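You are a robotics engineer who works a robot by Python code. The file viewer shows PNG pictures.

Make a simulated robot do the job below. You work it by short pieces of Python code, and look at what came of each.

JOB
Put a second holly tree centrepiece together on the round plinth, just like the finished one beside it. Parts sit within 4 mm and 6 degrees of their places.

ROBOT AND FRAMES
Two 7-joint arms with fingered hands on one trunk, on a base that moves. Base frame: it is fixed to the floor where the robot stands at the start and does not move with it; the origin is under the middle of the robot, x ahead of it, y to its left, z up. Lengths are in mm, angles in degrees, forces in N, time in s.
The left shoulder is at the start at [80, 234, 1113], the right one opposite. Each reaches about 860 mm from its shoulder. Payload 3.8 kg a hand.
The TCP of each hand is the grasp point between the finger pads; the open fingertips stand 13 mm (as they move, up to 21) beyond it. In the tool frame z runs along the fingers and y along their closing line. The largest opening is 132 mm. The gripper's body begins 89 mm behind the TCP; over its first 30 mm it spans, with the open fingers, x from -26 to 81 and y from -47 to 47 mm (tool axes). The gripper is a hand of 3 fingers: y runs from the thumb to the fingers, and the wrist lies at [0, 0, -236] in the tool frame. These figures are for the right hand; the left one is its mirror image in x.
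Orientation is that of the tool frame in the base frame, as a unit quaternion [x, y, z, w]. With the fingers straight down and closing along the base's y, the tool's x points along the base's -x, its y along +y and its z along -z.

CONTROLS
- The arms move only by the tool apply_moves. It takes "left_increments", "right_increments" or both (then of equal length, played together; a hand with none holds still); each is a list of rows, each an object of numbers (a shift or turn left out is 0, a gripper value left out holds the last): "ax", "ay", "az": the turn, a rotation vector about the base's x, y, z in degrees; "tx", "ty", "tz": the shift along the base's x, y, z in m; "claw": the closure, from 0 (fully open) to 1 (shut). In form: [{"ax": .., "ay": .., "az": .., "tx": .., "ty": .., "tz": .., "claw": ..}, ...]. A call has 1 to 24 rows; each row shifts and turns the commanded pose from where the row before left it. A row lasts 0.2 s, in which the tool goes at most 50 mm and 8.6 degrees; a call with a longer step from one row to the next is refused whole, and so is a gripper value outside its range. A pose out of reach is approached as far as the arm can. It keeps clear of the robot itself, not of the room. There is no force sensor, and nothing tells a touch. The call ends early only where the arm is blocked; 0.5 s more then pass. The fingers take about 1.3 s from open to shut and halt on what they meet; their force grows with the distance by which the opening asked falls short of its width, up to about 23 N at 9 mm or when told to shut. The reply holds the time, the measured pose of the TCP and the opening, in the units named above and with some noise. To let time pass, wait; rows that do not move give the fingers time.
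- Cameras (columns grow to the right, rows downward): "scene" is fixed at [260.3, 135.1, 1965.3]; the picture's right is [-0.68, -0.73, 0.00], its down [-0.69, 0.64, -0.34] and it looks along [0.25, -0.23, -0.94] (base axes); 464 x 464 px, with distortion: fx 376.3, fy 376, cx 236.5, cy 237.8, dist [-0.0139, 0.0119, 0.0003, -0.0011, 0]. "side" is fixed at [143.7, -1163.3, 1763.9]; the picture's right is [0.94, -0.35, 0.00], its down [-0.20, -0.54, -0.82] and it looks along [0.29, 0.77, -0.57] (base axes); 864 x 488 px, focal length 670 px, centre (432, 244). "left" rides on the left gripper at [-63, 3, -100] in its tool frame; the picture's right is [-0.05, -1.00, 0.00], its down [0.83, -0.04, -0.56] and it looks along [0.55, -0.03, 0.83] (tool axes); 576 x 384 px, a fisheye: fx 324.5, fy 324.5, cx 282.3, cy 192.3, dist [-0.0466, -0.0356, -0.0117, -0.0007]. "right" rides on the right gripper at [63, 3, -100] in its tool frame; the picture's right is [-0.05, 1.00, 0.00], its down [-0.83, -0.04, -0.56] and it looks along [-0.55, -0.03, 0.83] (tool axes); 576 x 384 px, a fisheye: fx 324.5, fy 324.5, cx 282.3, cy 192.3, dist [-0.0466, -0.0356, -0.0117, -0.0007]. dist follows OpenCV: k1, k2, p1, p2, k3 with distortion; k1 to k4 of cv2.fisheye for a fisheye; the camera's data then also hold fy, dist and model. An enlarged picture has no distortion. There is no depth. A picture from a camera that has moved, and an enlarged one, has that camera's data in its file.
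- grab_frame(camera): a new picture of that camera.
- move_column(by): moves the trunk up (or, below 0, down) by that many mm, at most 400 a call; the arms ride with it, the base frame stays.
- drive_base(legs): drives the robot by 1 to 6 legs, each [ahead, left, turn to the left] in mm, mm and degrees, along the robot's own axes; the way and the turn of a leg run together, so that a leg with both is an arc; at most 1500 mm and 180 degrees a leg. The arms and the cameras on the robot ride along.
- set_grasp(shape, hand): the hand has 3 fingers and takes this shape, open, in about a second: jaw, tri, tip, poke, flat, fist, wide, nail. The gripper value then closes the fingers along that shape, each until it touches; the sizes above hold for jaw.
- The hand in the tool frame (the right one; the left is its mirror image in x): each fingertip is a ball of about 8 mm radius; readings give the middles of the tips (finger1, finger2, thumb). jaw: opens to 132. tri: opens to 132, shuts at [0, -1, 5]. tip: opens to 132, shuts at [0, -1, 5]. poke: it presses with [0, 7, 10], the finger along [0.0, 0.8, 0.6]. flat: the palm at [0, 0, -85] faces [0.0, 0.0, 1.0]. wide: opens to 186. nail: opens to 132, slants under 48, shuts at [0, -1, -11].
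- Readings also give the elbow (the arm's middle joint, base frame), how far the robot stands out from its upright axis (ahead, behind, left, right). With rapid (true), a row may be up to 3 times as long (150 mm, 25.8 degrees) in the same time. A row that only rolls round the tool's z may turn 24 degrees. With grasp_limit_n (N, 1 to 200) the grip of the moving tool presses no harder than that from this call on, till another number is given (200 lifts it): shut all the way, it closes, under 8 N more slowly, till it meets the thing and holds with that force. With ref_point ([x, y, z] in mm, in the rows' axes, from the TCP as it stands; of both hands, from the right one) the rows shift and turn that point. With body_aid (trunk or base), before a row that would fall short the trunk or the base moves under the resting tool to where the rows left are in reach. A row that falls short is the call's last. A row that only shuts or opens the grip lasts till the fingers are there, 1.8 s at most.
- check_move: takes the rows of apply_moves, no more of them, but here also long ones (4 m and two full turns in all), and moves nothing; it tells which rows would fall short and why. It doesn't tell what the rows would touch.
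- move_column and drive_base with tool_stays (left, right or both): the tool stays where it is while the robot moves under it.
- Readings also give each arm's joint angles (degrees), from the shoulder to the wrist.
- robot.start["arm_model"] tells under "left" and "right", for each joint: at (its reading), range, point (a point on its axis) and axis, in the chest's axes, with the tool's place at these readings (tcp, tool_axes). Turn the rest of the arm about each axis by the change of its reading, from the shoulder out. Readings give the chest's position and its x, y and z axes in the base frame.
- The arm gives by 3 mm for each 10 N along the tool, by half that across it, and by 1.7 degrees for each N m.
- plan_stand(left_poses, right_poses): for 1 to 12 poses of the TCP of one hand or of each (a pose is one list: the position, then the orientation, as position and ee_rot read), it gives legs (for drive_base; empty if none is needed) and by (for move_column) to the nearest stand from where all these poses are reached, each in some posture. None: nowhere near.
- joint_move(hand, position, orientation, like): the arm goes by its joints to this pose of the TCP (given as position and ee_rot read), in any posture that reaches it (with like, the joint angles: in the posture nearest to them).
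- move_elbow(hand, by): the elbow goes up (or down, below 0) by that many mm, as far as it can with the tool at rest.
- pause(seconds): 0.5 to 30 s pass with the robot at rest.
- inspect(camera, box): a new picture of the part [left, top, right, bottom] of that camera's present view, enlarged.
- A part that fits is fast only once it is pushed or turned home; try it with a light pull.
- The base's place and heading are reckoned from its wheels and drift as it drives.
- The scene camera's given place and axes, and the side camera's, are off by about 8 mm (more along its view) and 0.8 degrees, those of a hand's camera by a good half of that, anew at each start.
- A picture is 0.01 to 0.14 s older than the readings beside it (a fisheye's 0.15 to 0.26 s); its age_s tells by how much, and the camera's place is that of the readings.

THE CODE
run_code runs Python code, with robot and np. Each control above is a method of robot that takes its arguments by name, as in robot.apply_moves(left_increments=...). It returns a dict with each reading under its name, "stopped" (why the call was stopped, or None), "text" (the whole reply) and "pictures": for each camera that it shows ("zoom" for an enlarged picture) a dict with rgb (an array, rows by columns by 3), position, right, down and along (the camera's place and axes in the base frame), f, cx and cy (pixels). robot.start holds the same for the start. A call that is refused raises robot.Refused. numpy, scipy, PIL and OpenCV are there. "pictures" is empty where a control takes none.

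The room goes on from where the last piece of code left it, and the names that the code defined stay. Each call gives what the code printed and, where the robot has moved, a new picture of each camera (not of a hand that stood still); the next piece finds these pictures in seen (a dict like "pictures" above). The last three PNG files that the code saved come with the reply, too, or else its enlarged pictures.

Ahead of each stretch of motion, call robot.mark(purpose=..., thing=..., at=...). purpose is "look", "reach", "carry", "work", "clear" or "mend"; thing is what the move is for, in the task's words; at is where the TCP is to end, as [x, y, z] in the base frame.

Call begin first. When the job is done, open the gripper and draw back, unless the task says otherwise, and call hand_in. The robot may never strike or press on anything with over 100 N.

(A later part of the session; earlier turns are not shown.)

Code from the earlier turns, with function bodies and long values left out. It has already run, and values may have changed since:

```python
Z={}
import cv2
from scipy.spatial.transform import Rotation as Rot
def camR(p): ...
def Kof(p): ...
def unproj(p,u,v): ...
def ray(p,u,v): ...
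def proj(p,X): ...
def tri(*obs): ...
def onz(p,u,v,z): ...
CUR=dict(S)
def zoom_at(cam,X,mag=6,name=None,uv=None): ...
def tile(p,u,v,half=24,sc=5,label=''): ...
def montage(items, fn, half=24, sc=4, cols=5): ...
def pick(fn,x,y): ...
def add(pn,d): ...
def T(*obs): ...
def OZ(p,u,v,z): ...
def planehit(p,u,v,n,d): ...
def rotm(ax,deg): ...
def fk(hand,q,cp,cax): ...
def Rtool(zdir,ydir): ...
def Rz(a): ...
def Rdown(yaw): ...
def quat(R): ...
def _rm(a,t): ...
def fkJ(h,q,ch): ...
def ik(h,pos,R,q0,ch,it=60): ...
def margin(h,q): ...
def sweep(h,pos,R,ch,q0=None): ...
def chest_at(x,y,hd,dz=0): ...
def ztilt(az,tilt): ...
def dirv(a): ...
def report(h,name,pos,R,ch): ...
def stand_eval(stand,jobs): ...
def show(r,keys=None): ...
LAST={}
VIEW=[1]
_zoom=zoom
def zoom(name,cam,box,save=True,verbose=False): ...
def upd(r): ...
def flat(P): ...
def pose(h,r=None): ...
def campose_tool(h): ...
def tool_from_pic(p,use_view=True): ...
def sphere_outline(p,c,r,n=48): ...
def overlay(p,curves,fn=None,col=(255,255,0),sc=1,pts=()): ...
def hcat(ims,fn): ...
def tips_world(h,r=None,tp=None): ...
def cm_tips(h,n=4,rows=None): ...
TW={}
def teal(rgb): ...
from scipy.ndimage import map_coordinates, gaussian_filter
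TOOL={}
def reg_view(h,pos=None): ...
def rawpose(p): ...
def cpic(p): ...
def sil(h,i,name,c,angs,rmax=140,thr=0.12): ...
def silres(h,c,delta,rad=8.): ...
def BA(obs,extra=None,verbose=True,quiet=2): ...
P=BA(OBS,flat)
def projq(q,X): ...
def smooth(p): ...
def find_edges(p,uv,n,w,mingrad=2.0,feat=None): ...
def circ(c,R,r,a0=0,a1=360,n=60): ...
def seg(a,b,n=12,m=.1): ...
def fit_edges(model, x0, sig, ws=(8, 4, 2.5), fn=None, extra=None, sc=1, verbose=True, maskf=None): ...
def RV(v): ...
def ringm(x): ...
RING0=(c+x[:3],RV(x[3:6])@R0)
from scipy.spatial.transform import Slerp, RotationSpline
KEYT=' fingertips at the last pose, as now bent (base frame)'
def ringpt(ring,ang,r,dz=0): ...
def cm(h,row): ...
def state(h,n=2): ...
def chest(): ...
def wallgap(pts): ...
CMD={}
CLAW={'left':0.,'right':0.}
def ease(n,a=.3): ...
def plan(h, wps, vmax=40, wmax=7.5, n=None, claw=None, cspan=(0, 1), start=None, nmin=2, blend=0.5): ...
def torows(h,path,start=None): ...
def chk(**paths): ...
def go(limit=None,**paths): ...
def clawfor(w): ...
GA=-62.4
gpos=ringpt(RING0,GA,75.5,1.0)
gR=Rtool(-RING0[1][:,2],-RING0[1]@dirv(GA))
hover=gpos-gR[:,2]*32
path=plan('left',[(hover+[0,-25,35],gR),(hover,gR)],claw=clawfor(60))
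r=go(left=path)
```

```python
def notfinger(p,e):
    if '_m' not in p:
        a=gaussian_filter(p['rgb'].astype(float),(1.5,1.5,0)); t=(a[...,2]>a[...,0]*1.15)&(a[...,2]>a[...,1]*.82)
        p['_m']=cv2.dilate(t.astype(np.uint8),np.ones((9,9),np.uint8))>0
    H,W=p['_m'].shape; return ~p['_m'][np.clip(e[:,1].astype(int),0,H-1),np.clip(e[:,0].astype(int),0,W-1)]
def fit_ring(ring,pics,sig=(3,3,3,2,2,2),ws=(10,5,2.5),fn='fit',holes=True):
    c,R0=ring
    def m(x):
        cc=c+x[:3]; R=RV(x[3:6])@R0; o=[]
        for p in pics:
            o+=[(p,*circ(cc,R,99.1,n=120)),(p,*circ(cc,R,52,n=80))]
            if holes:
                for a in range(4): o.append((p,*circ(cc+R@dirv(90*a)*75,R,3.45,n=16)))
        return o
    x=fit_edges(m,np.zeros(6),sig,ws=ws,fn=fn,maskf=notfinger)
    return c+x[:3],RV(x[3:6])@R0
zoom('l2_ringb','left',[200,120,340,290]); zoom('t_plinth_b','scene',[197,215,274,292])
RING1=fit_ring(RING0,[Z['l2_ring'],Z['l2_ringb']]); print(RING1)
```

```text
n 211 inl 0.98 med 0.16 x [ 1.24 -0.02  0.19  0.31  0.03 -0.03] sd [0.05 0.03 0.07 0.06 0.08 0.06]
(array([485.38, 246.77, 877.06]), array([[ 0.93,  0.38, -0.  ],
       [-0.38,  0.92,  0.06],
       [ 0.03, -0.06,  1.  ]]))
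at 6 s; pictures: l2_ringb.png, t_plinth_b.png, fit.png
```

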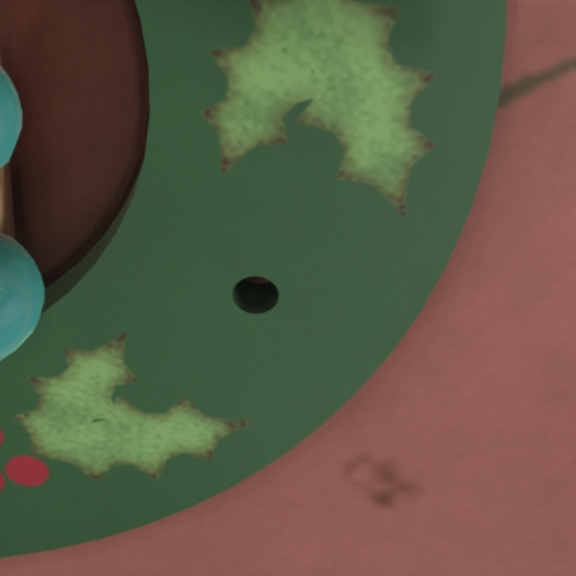

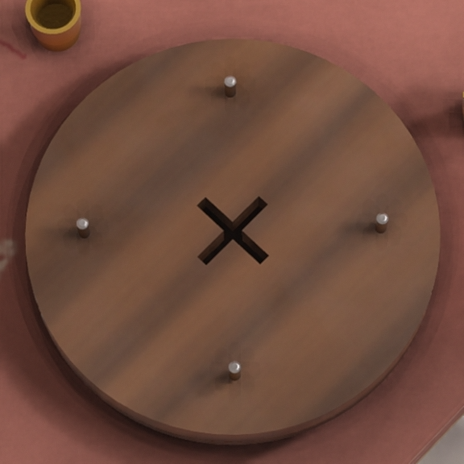

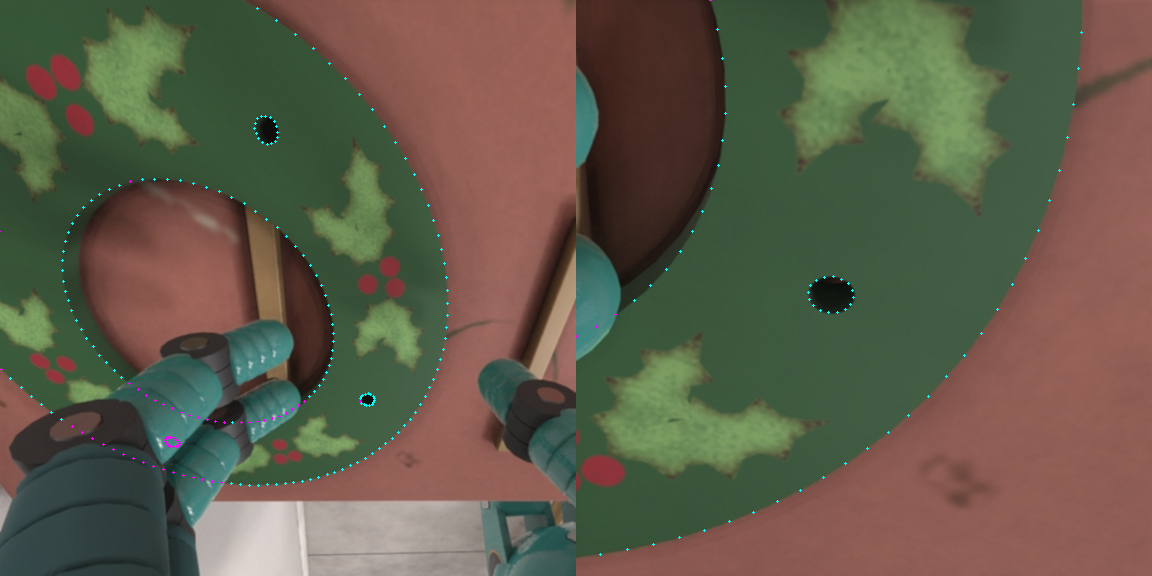

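```python
gpos=ringpt(RING1,GA,74.8,0.8); gR=Rtool(-RING1[1][:,2],-RING1[1]@dirv(GA))
path=plan('left',[(gpos-gR[:,2]*16,gR),(gpos,gR)],vmax=12)
path+=[(gpos,gR,None),(gpos,gR,1.0)]
r=go(left=path)
zoom('l3_ring','left',[60,0,420,300]);
RING2=fit_ring(RING1,[Z['l3_ring']]); print(RING2)
```

```text
left cmd [492.43 172.52 882.68] state-cmd [ 0.24 -0.18  0.24] read-cmd [-0.03 -0.52 -0.98] rot [-0.06 -0.33  0.11] grip 44.0 
   q [84.2, 104.7, -65.3, 116.3, -76.7, 75.7, -55.5] elbow [221.3, 307.8, 1175.4] tips [[-12.0, 29.8, 5.2], [12.1, 30.1, 4.7], [-0.2, -30.0, 4.2]]
t 8.2 stopped None chest [137.2, -241.3, 1099.0] []
n 121 inl 0.98 med 0.14 x [ 0.08 -1.93  0.21 -0.33 -0.08  0.09] sd [0.05 0.07 0.09 0.08 0.1  0.09]
(array([485.46, 244.85, 877.27]), array([[ 0.93,  0.38, -0.  ],
       [-0.38,  0.92,  0.07],
       [ 0.03, -0.06,  1.  ]]))
at 8 s; pictures: scene, left, side, l3_ring.png, fit.png
```

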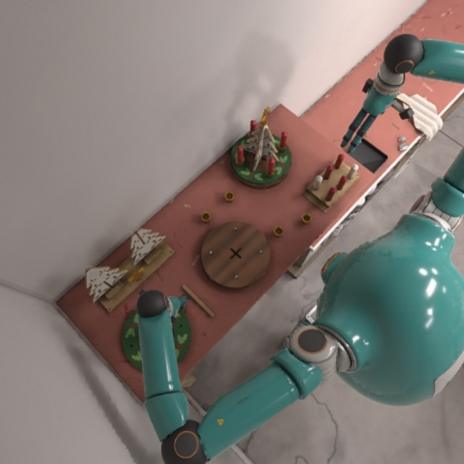

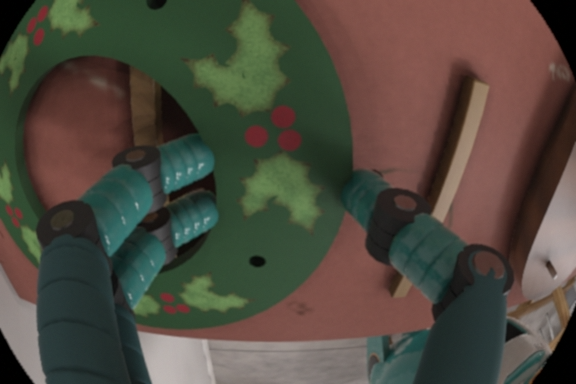

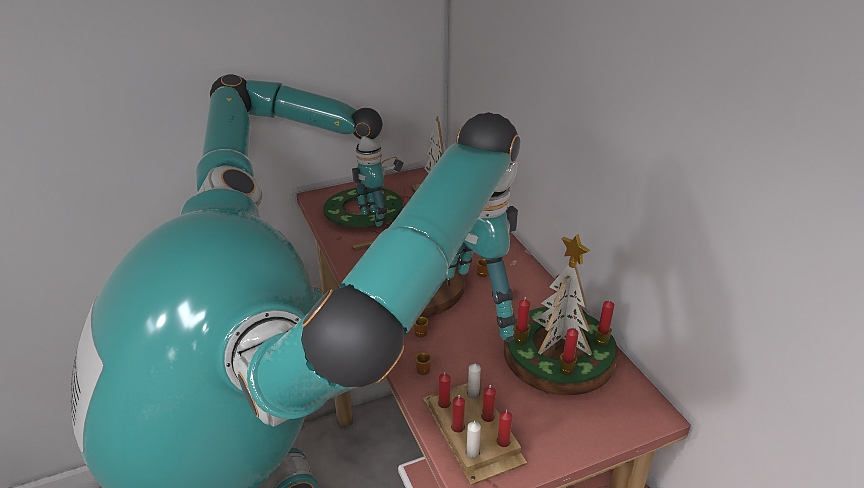

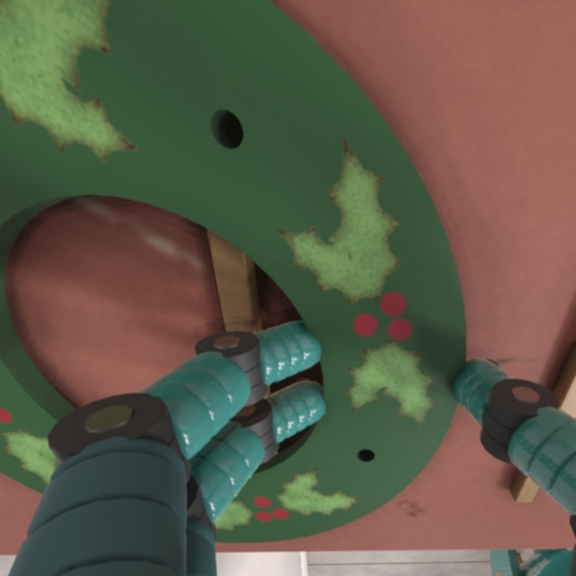

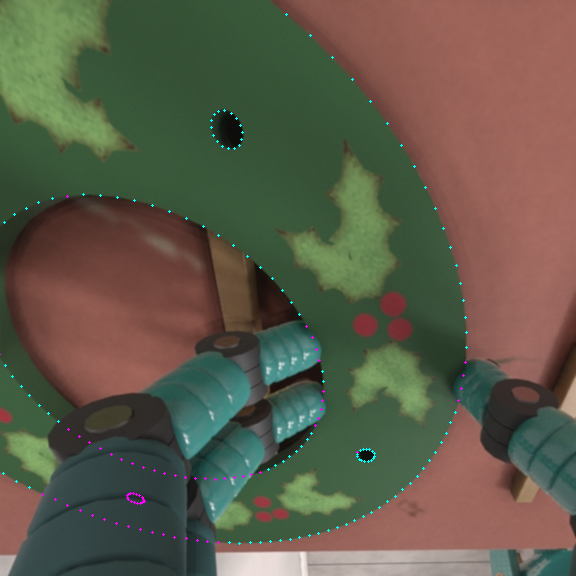

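```python
def tool(h): return TOOL[(h,CUR[h]['view'])]
def rel(tl,ob): return tl[1].T@(ob[0]-tl[0]),tl[1].T@ob[1]
def absp(tl,rl): return tl[0]+tl[1]@rl[0],tl[1]@rl[1]
def tool_for(ob,rl): R=ob[1]@rl[1].T; return ob[0]-R@rl[0],R
RH=rel(tool('left'),RING2); print(RH)
pins=np.array([P[k] for k in['pinA','pinB','pinD','pinC']]); PC=pins.mean(0); PYAW=np.mean((np.degrees(np.arctan2(*(pins-PC)[:,1::-1].T))+45+45)%90-45); ZP=P['xm_p'][2]; print(PC,PYAW,ZP)
ringgoal=(np.array([PC[0],PC[1],ZP+8]),Rz(PYAW-45))
tg=tool_for(ringgoal,RH); print(tg)
robot.mark(purpose='carry',thing='holly wreath ring',at=tg[0].round(1).tolist())
path=plan('left',[(gpos+[0,-3,35],gR)],vmax=12)
r=go(left=path)
zoom('l4_ring','left',[60,0,420,300]);
RING3=fit_ring(absp(tool('left'),RH),[Z['l4_ring']],ws=(16,8,4,2.5),sig=(4,4,8,4,4,4)); RH2=rel(tool('left'),RING3); print(RH2)
```

```text
(array([-44.17, 446.91, 110.  ]), array([[-0.9 , -0.44, -0.  ],
       [-0.44,  0.9 ,  0.07],
       [-0.03,  0.06, -1.  ]]))
[505.43 -85.48 902.22] 2.4118216265565184 886.8817465956172
(array([ 333.25, -507.4 ,  973.08]), array([[-0.96,  0.29,  0.02],
       [ 0.29,  0.96,  0.07],
       [-0.  ,  0.07, -1.  ]]))
left cmd [492.43 169.52 917.68] state-cmd [ 0.24 -0.18  0.24] read-cmd [-0.43 -0.02 -0.78] rot [ 0.04 -0.09  0.1 ] grip 44.0 
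   q [87.0, 105.5, -62.2, 115.6, -73.7, 81.2, -55.4] elbow [218.5, 306.6, 1183.2] tips [[-12.0, 29.8, 5.2], [12.1, 30.1, 4.8], [-0.2, -30.0, 4.1]]
t 9.3 stopped None chest [137.2, -241.2, 1099.0] []
n 50 inl 0.58 med 0.77 x [ 3.02 -1.32  5.67 -2.2  -2.07 -0.23] sd [0.21 0.26 0.42 0.28 0.48 0.28]
(array([-47.09, 445.39, 104.32]), array([[-0.9 , -0.44,  0.03],
       [-0.44,  0.89,  0.11],
       [-0.08,  0.09, -0.99]]))
at 9 s; pictures: scene, left, side, l4_ring.png, fit.png
```

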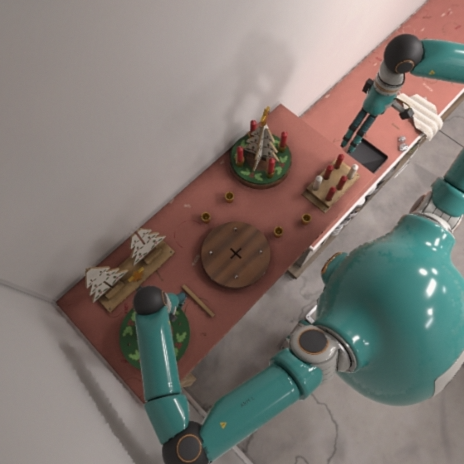

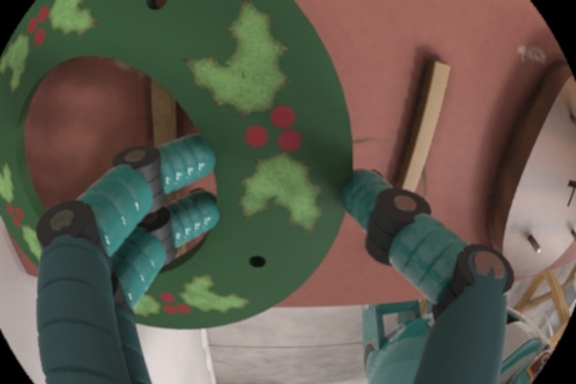

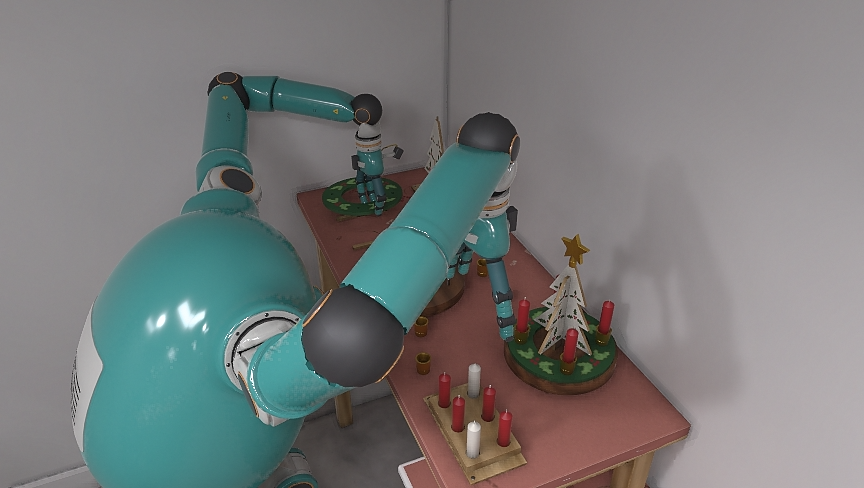

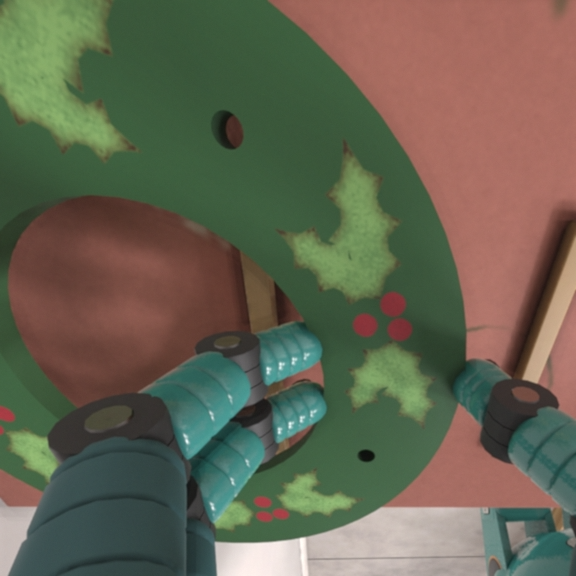

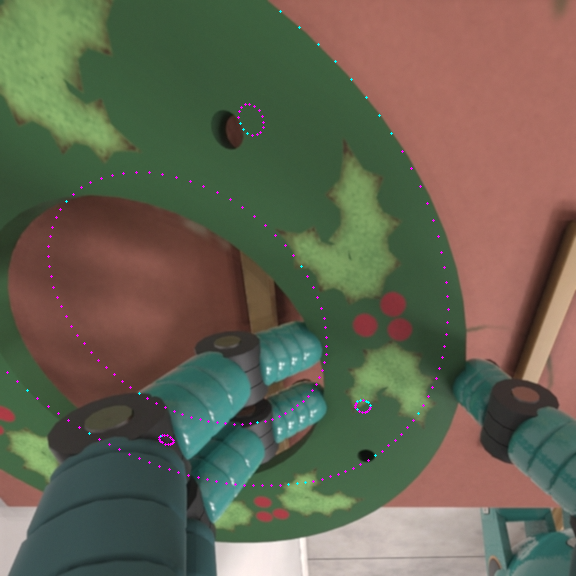

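```python
print(VIEW, r['pictures'].keys(), [Z[n]['view'] for n in['l2_ring','l3_ring','l4_ring']])
RS={}
def reg(h,view,pos,Rs): RS[(h,view)]=list(Rs); TOOL[(h,view)]=(np.array(pos),Rot.from_matrix(Rs).mean().as_matrix())
def regpic(p):
    k=(p['cam'],p['view'])
    if k in RS and len(RS[k])<2: reg(*k,TOOL[k][0],RS[k]+[camR(p)@campose_tool(p['cam'])[1].T])
def zoom(name,cam,box,save=True,verbose=False):
    p=_zoom(name,cam,box,save,verbose); p['view']=HV.get(cam,VIEW[0]); regpic(p); return p
HV={'left':4,'right':1}
def tool(h): return TOOL[(h,HV[h])]
g1R=Rtool(-RING0[1][:,2],-RING0[1]@dirv(GA))
reg('left',2,[491.5,173.92,915.21],[RV([-.12,.03,.07])@g1R]); reg('left',3,[492.67,172.34,882.92],[RV([-.06,-.33,.11])@gR]); reg('left',4,[492.67,169.34,917.92],[RV([.04,-.09,.1])@gR])
for n in['l2_ring','l3_ring','l4_ring']: regpic(Z[n])
def go(limit=None,**paths):
    n=max(len(p) for p in paths.values())
    for h in paths: paths[h]=paths[h]+[paths[h][-1]]*(n-len(paths[h]))
    kw={h+'_increments':torows(h,p) for h,p in paths.items()}
    if limit: kw['grasp_limit_n']=limit
    r=upd(robot.apply_moves(**kw))
    for h,p in paths.items():
        CMD[h]=(p[-1][0],p[-1][1])
        for x in p:
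            if x[2] is not None: CLAW[h]=x[2]
        ps,A=state(h); TW[h]=A; pr,Rr=pose(h); HV[h]=VIEW[0]; reg(h,VIEW[0],ps,[Rr])
        print(h,'cmd',CMD[h][0],'state-cmd',ps-CMD[h][0],'read-cmd',pr-CMD[h][0],'rot',np.degrees(Rot.from_matrix(Rr@CMD[h][1].T).as_rotvec()),'grip',LAST[h+'_grip_width'],'\n   q',LAST[h+'_joint angles'],'elbow',LAST[h+'_elbow'],'tips',((A-ps)@Rr).round(1).tolist())
    print('t',r['clock'],'stopped',r['stopped'],'chest',r['chest position'],[l for l in r['text'].split('\n') if 'short' in l or 'block' in l])
    return r
RING1=fit_ring(RING0,[Z['l2_ring'],Z['l2_ringb']],fn=None)
RING2=fit_ring(RING1,[Z['l3_ring']],fn=None); RH=rel(TOOL[('left',3)],RING2); print(RH)
zoom('l4_ringb','left',[200,120,360,320],save=False)
RING3=fit_ring(absp(tool('left'),RH),[Z['l4_ring'],Z['l4_ringb']]); RH=rel(tool('left'),RING3); print(RH)
tg=tool_for(ringgoal,RH); print(tg)
```

```text
[4] dict_keys([]) [2, 3, 4]
n 211 inl 0.98 med 0.18 x [ 2.34 -0.9  -0.76  0.28 -0.04  0.01] sd [0.05 0.03 0.07 0.06 0.08 0.06]
n 121 inl 0.98 med 0.14 x [-0.75 -0.54  1.3  -0.36 -0.05  0.1 ] sd [0.05 0.07 0.09 0.08 0.1  0.09]
(array([-0.03, 73.55,  0.74]), array([[-0.89, -0.46, -0.  ],
       [-0.46,  0.89,  0.01],
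       [ 0.  ,  0.01, -1.  ]]))
n 169 inl 0.98 med 0.22 x [-0.18 -0.08 -0.46 -0.45  0.1   0.08] sd [0.05 0.04 0.08 0.06 0.08 0.05]
(array([ 0.16, 73.51,  1.21]), array([[-0.89, -0.46, -0.01],
       [-0.46,  0.89,  0.01],
       [-0.  ,  0.02, -1.  ]]))
(array([ 486.35, -156.48,  895.05]), array([[-0.97,  0.26,  0.01],
       [ 0.26,  0.97,  0.01],
       [-0.01,  0.01, -1.  ]]))
at 9 s; pictures: fit.png
```

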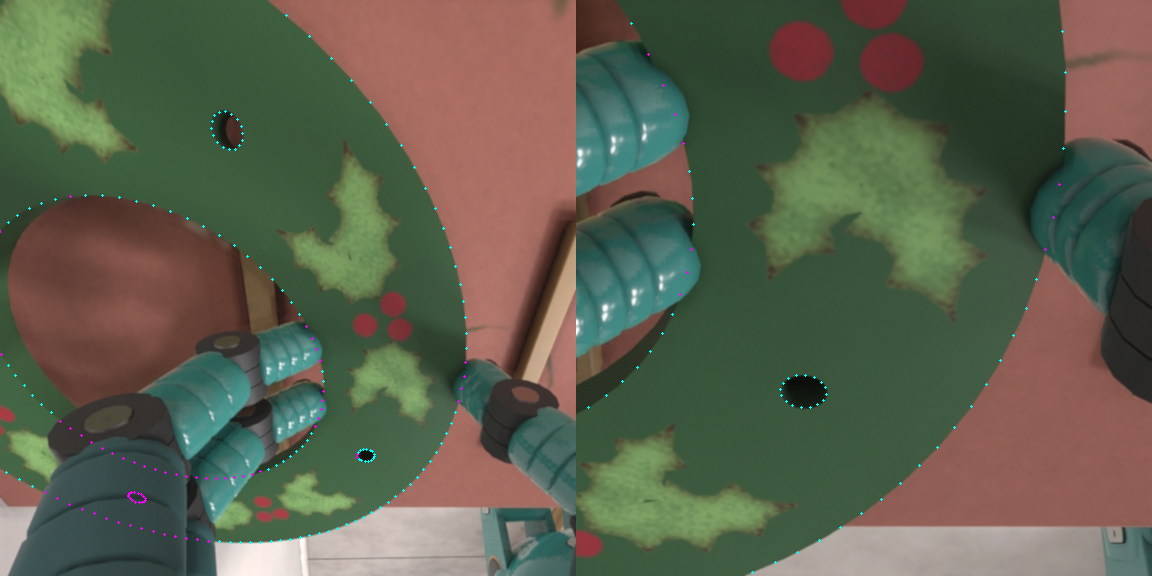

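```python
def cross_segs(c,R,L=22.5,w=3.05):
    o=[]
    for a in range(4):
        M=R@Rz(90*a); f=lambda x,y: c+M@[x,y,0]
        o+=[seg(f(w,w),f(L,w),8,.15),seg(f(w,-w),f(L,-w),8,.15),seg(f(L,-w),f(L,w),4,.25)]
    return o
def plm(x):
    c=np.array([PC[0],PC[1],ZP])+x[:3]; R=Rz(PYAW+x[3]); o=[]
    for n in['t_plinth_b','s_plinth6','l1_cross']:
        p=Z[n]; o+=[(p,*circ(c,R,x[4],n=120))]+[(p,*s) for s in cross_segs(c,R,x[5],x[6])]
        for a in range(4): o.append((p,*circ(c+R@dirv(45+90*a)*x[7]+[0,0,x[8]],R,2.9,n=10)))
    return o
xp=fit_edges(plm,[0,0,0,0,104,22.5,3.05,75,14.8],[1,1,1,1,3,1,1,1,1],ws=(8,4,2.5),fn='fit',maskf=notfinger)
robot.mark(purpose='carry',thing='holly wreath ring',at=tg[0].round(1).tolist())
hov=tg[0]+[0,0,24]
path=plan('left',[([492,120,940],None),(hov+[0,40,22],tg[1]),(hov,tg[1])],vmax=36)
chk(left=path); r=go(left=path)
zoom('l5_a','left',[60,0,420,300]); zoom('l5_b','left',[20,20,200,200]);
```

```text
n 628 inl 0.97 med 0.25 x [ -0.03  -0.26  -0.29   0.03 104.99  22.37   3.17  74.93  15.73] sd [0.03 0.04 0.05 0.05 0.04 0.07 0.04 0.07 0.1 ]
[12] every row is in reach
left cmd [ 486.35 -156.48  919.05] state-cmd [ 0.24 -0.27  0.03] read-cmd [ 0.95 -0.42 -0.45] rot [ 0.03 -0.13 -0.13] grip 44.0 
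   q [109.5, 51.7, -68.7, 121.1, -83.9, 93.0, -15.2] elbow [454.9, 140.3, 1139.1] tips [[-12.1, 30.2, 4.9], [12.2, 29.8, 5.2], [-0.1, -30.1, 3.9]]
t 12.3 stopped None chest [134.5, -241.2, 1102.1] []
at 12 s; pictures: scene, left, side, fit.png, l5_a.png, l5_b.png
```

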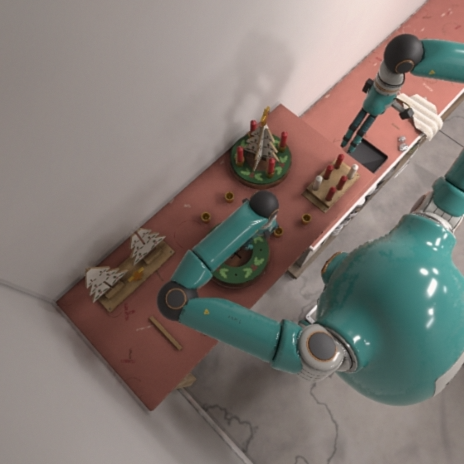

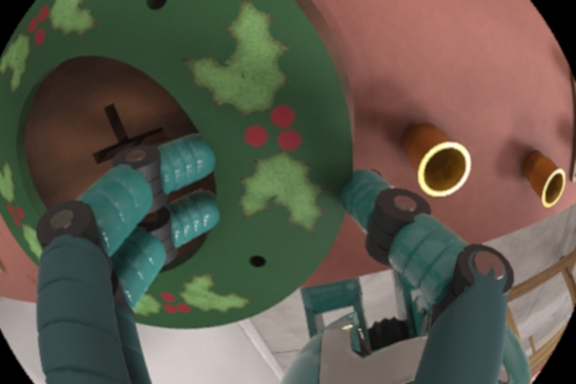

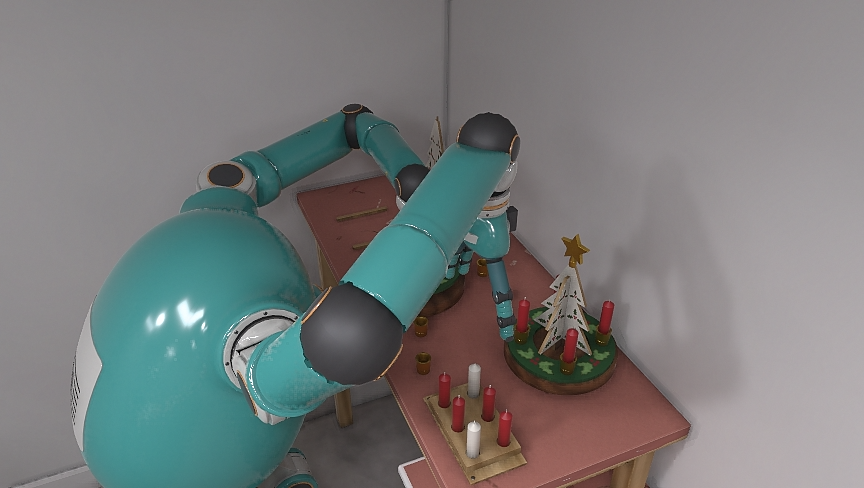

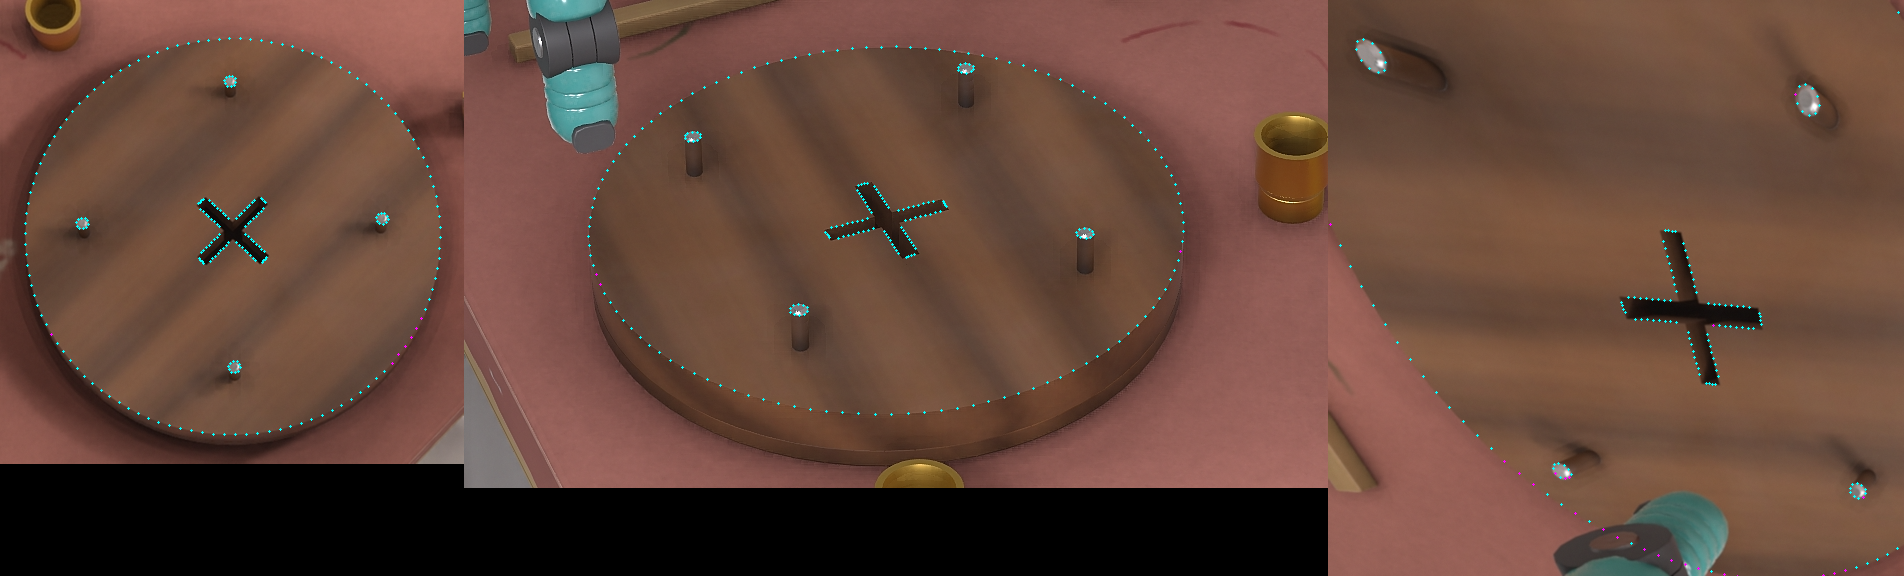

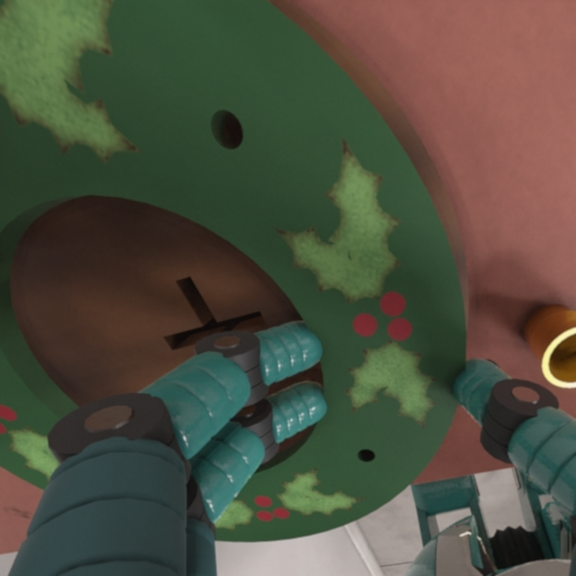

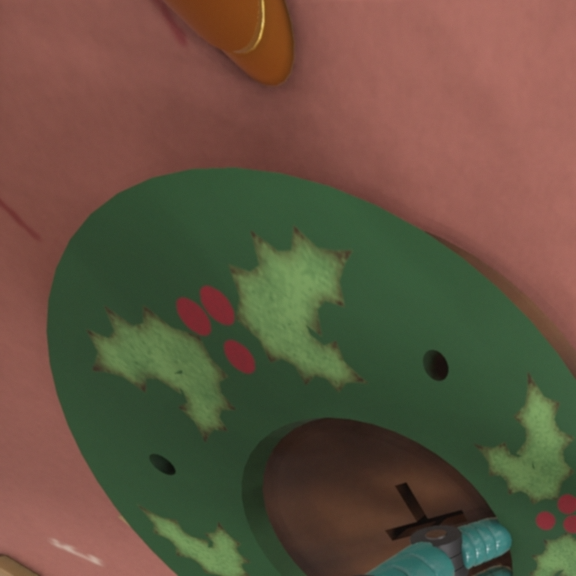

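```python
PL=(np.array([PC[0],PC[1],ZP])+xp[:3],Rz(PYAW+xp[3])); ZP=PL[0][2]; print(PL[0])
zoom('l5_c','left',[85,95,175,175],save=False); zoom('l5_d','left',[400,120,576,215],save=False); zoom('l5_e','left',[280,0,380,150],save=False)
zoom('t5','scene',[197,215,274,292],save=False); zoom('s5','side',[380,255,524,336],save=False)
RING5=fit_ring(absp(tool('left'),RH),[Z['l5_a'],Z['l5_b']],fn=None); RH=rel(tool('left'),RING5); print(RING5[0],np.degrees(Rot.from_matrix(RING5[1]).as_rotvec()))
def cupfit(x0,pics,sig,fn=None):
    def m(x): return [(p,*circ(x[:3],np.eye(3),r,n=40)) for p in pics for r in x[3:5]]
    return fit_edges(m,x0,sig,ws=(6,3,2),fn=fn,maskf=notfinger)
cf=cupfit(np.r_[P['cup3'],13,10.5],[Z['l1_cups'],Z['s_plinth'],Z['t_plinth']],[1,1,1,1,1])
def m(x):
    c=PL[0]+x[:3]; D=Rz(x[3]); R=D@PL[1]; o=[]
    o+=[(Z['l5_c'],*s) for s in cross_segs(c,R,22.37,3.17)]
    o+=[(Z['l5_e'],*circ(c,R,105,-85,-45,30))]
    return o
xa=fit_edges(m,np.zeros(4),[2,2,.7,.4],ws=(12,6,3),fn='fit',maskf=notfinger)
RINGs=fit_ring(RING5,[Z['t5']],sig=(3,3,.5,.3,.3,2),ws=(6,3,2),fn='fit2'); print(RINGs[0]-PL[0],np.degrees(Rot.from_matrix(RINGs[1]).as_rotvec()))
print('hand cam: ring - plinth',RING5[0]-PL[0]-xa[:3])
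overlay(Z['s5'],[circ(RING5[0],RING5[1],99.1,n=200)[0],circ(PL[0],PL[1],105,n=200)[0]],'fit3');
```

```text
[505.4  -85.74 886.59]
n 240 inl 0.99 med 0.21 x [ 0.02  0.05 -0.38 -0.27  0.01  0.1 ] sd [0.04 0.05 0.05 0.05 0.05 0.06]
[505.89 -85.75 918.6 ] [ -0.19  -0.2  -42.66]
n 238 inl 0.93 med 0.31 x [ 465.06 -230.33  893.97   11.85   11.85] sd [0.07 0.05 0.18 0.04 0.04]
n 68 inl 0.68 med 0.3 x [ 0.91 -0.86 -0.4  -0.  ] sd [0.03 0.03 0.07 0.09]
n 129 inl 0.89 med 0.26 x [-0.84  0.94 -0.04  0.03  0.03  0.08] sd [0.09 0.12 0.26 0.16 0.14 0.12]
[-0.34  0.93 31.97] [ -0.17  -0.17 -42.57]
hand cam: ring - plinth [-0.41  0.85 32.41]
at 12 s; pictures: fit.png, fit2.png, fit3.png
```

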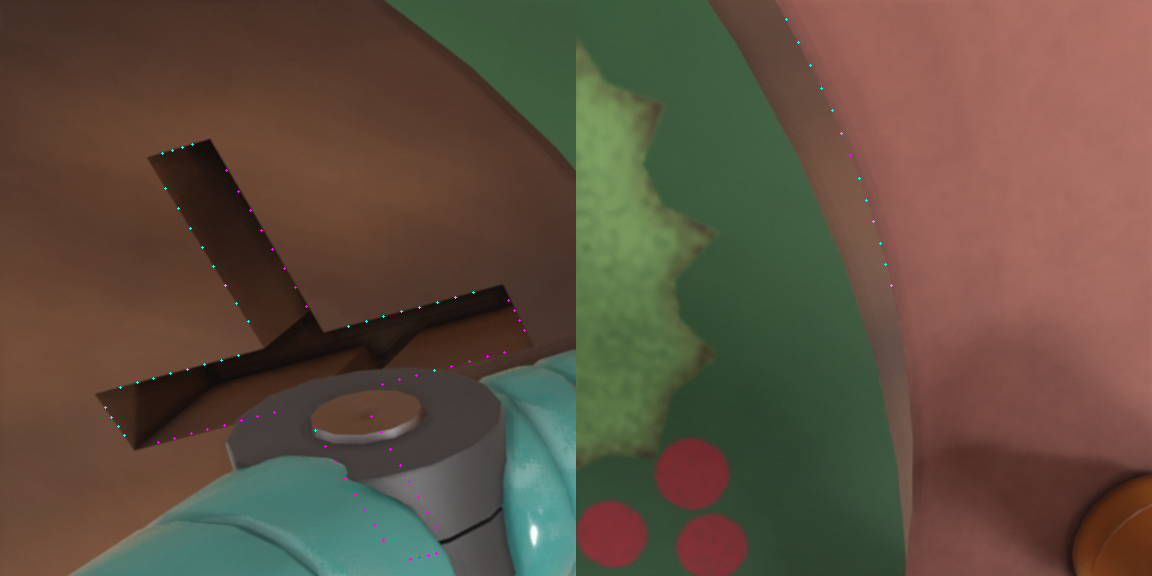

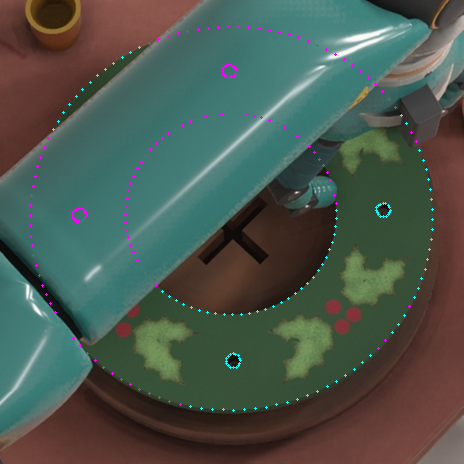

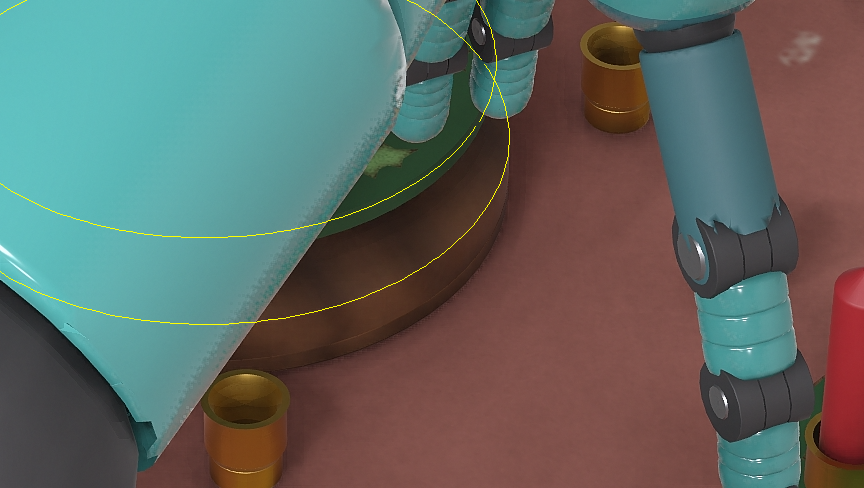

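```python
p0,Rc=CMD['left']; D=RV([.18,.18,0.05]); cen=RING5[0]
p1=cen+D@(p0-cen)+[.38,-.88,0]; R1=D@Rc; print(p1)
zs=[915,911.5,908.5,905,902,900.5]
path=[(np.r_[p1[:2],z],R1,None) for z in zs]
r=go(left=path)
zoom('l6_a','left',[60,0,420,300]); zoom('l6_b','left',[20,20,200,200],save=False); zoom('t6','scene',[197,215,274,292])
RING6=fit_ring(absp(tool('left'),RH),[Z['l6_a'],Z['l6_b']],fn=None); print(RING6[0]-PL[0],np.degrees(Rot.from_matrix(RING6[1]).as_rotvec()))
```

```text
[ 486.79 -157.38  918.89]
left cmd [ 486.79 -157.38  900.5 ] state-cmd [ 0.21 -0.37  0.12] read-cmd [ 0.51 -0.62  0.8 ] rot [ 0.01  0.02 -0.06] grip 44.0 
   q [107.8, 50.8, -70.0, 120.8, -85.9, 92.0, -15.3] elbow [459.8, 138.5, 1129.4] tips [[-11.8, 30.1, 4.9], [12.0, 29.8, 4.8], [-0.1, -30.1, 3.9]]
t 13.7 stopped None chest [134.5, -241.2, 1102.1] []
n 238 inl 0.9 med 0.24 x [ 0.02 -0.02 -0.   -0.    0.01 -0.03] sd [0.04 0.05 0.05 0.05 0.05 0.07]
[ 0.77 -0.99 13.67] [ -0.13   0.15 -42.56]
at 14 s; pictures: scene, left, side, l6_a.png, t6.png
```

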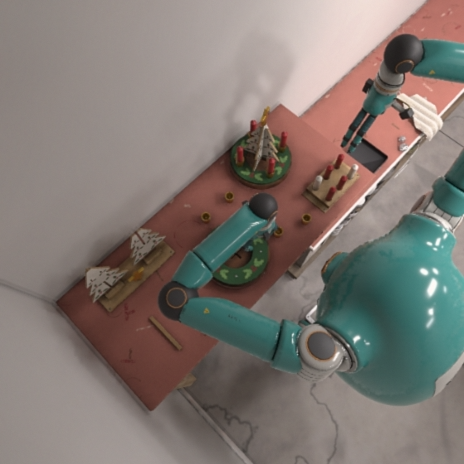

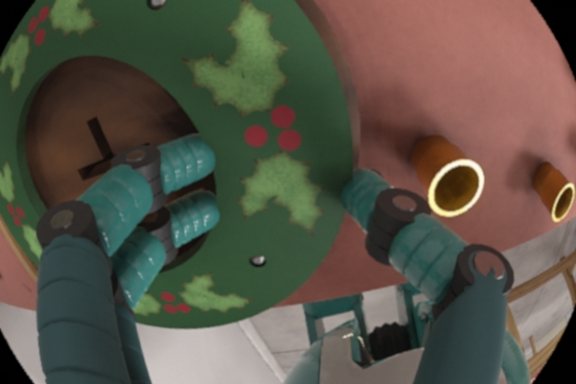

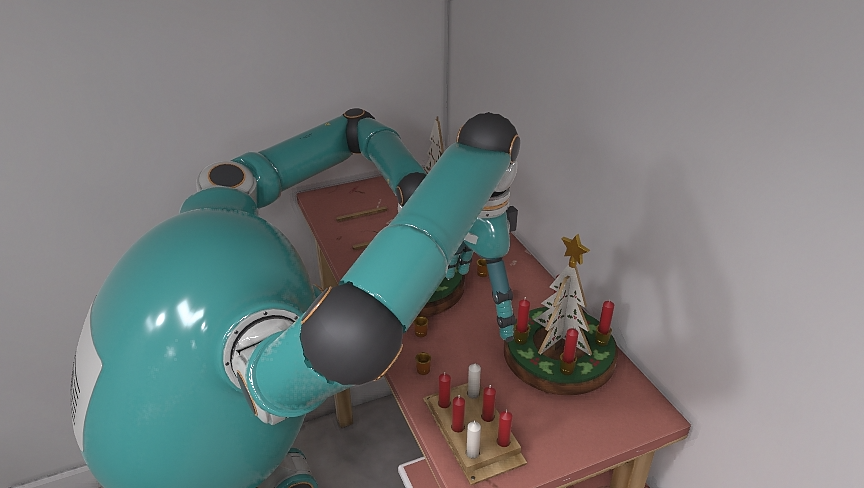

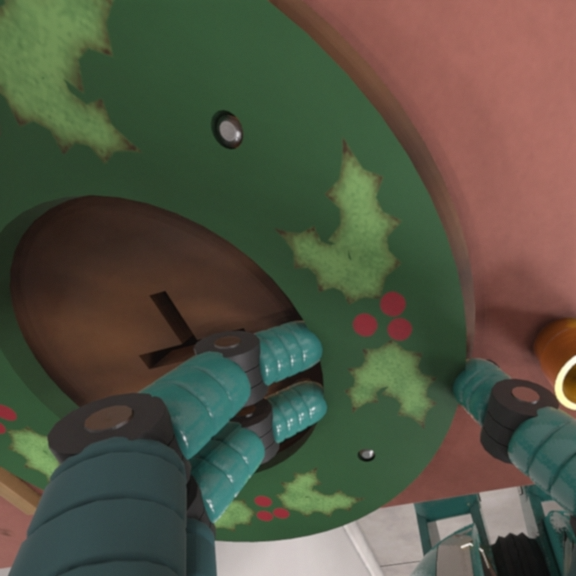

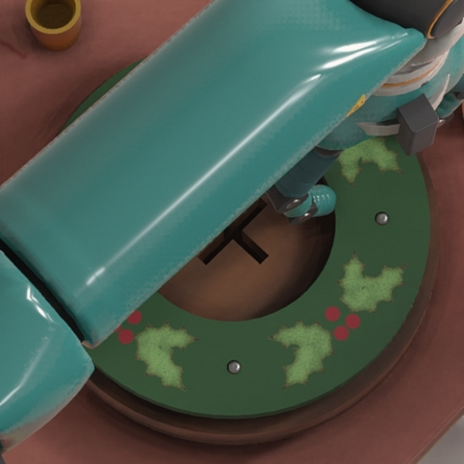

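```python
robot.mark(purpose='clear',thing='holly wreath ring',at=[487,-157,960])
p0,Rc=CMD['left']
r=go(left=[(p0,Rc,clawfor(62))])
zoom('l7_a','left',[60,0,420,300]); zoom('l7_b','left',[20,20,200,200],save=False); zoom('t7','scene',[197,215,274,292])
RING7=fit_ring((RING6[0]-[0,0,5],RING6[1]),[Z['l7_a'],Z['l7_b']],fn=None); print(RING7[0]-PL[0],np.degrees(Rot.from_matrix(RING7[1]).as_rotvec()))
```

```text
left cmd [ 486.79 -157.38  900.5 ] state-cmd [ 0.29 -0.29  0.08] read-cmd [ 0.51 -0.62  0.8 ] rot [ 0.12  0.01 -0.17] grip 61.2 
   q [107.9, 50.7, -70.0, 120.8, -86.0, 92.1, -15.2] elbow [456.6, 136.9, 1128.5] tips [[-12.1, 37.9, 5.0], [12.1, 39.0, 5.0], [-0.2, -40.0, 4.1]]
t 14.9 stopped None chest [134.5, -241.2, 1102.1] []
n 260 inl 0.9 med 0.2 x [-0.22 -0.09 -2.16  0.13 -0.03  2.66] sd [0.04 0.05 0.06 0.06 0.06 0.11]
[ 0.55 -1.08  6.51] [  0.     0.16 -39.91]
at 15 s; pictures: scene, left, side, l7_a.png, t7.png
```

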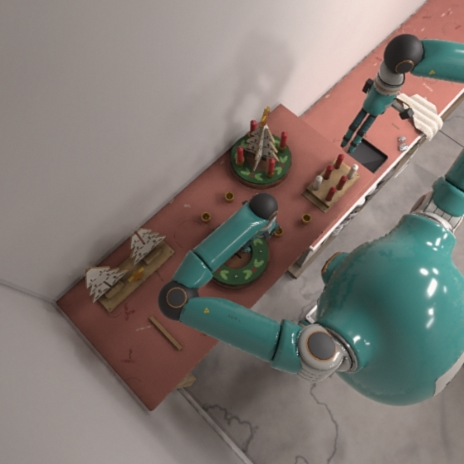

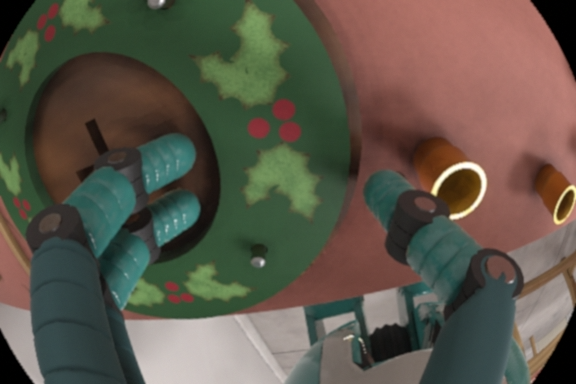

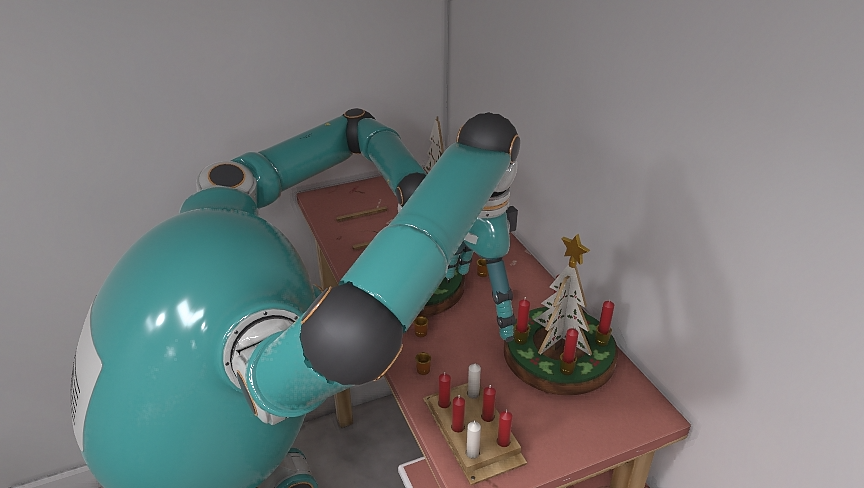

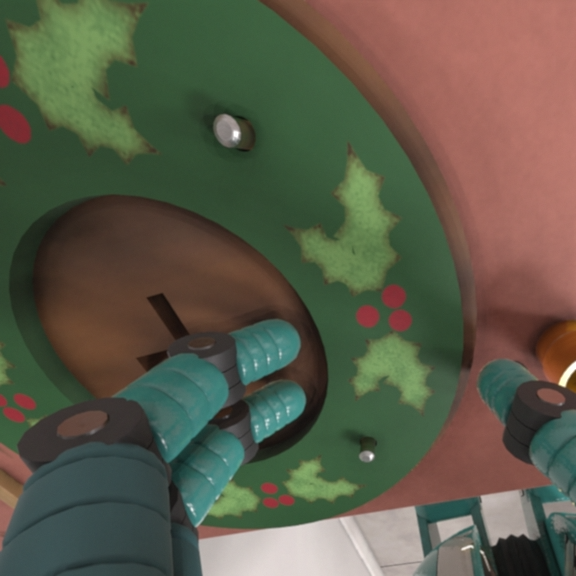

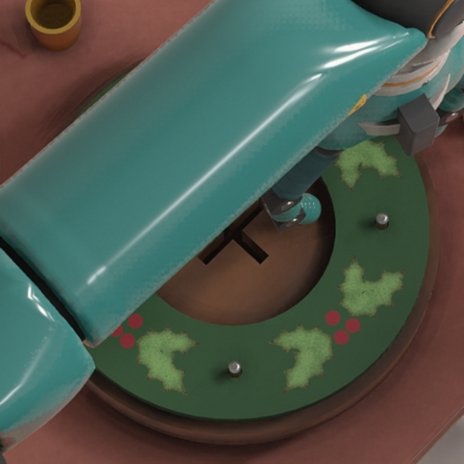

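```python
yel=lambda pr: pr[...,1]
def cupm(pics):
    def m(x):
        o=[]
        for p in pics:
            o.append((p,*circ(x[:3],np.eye(3),x[3],n=40))); o.append((p,*circ(x[:3],np.eye(3),x[4],n=40)))
        return o
    return m
for n in['cup3','cup4']:
    x=fit_edges(cupm([Z['l1_cups'],Z['s_plinth'],Z['t_plinth']]),np.r_[P[n],14.2,11.8],[1,1,1,1,1],ws=(4,3,2),fn='fit',maskf=notfinger)
def cyl_sil(p,b,ax,r,z0,z1,n=10):
    q=p['q'] if 'q' in p else cpic(p); v=q['position']-b; v=v-ax*(v@ax); L=np.linalg.norm(v); v/=L; s=np.cross(ax,v); c=r/L; o=[]
    for sg in(1,-1):
        off=r*(v*c+sg*s*np.sqrt(1-c*c)); o.append((p,*seg(b+off+ax*z0,b+off+ax*z1,n,0)))
    return o
UP=np.array([0,0,1.])
def m(x):
    b=x[:3]; o=[]
    for n in['s_candles','t_cand','r1_cand','r_cand']: o+=cyl_sil(Z[n],b,UP,x[3],-50,-16)
    return o
x=fit_edges(m,np.r_[P['R1'],10],[1,1,.01,1],ws=(5,3,2),fn='fit2',maskf=notfinger)
def SZ(n,u,v,xy):  # height of a point seen at (u,v) that lies on the vertical through xy
    o,d=ray(cpic(Z[n]),u,v); t=((np.array(xy)-o[:2])@d[:2])/(d[:2]@d[:2]); return (o+d*t)[2]
for n in['s1L','s1R','sTLo','sTRo','sTLi','sTRi','s3L','s3R','t1L','t1R','tTL','tTR','t3L','t3R','stT','stL','stR','m1','m2']: print(n,P[n])
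zoom('s_cup6','side',[385,305,529,386]);
```

```text
n 223 inl 0.84 med 0.28 x [ 465.04 -230.34  893.88   14.48   11.86] sd [0.07 0.05 0.19 0.04 0.04]
n 218 inl 0.83 med 0.34 x [ 435.1  -325.22  893.74   14.53   11.79] sd [0.07 0.09 0.13 0.05 0.05]
n 80 inl 0.99 med 0.3 x [ 435.29 -430.24  959.69    9.77] sd [0.08 0.12 0.01 0.07]
s1L [680.02 165.67 907.01]
s1R [686.21  35.6  906.55]
sTLo [ 686.99  115.87 1050.39]
sTRo [ 688.54   85.79 1050.36]
sTLi [ 686.92  104.81 1051.36]
sTRi [ 687.95   97.12 1049.91]
s3L [ 684.24  140.01 1003.42]
s3R [ 687.56   62.19 1003.3 ]
t1L [673.56 316.74 906.88]
t1R [679.65 184.93 906.53]
tTL [ 681.74  258.01 1069.92]
tTR [ 682.47  245.17 1070.12]
t3L [ 677.85  290.   1002.9 ]
t3R [ 681.63  212.03 1002.78]
stT [648.62 175.96 934.74]
stL [647.3  202.16 913.55]
stR [649.62 147.05 915.76]
m1 [ 718.9  -306.38  999.29]
m2 [ 621.42 -347.4   999.2 ]
at 15 s; pictures: fit.png, s_cup6.png
```

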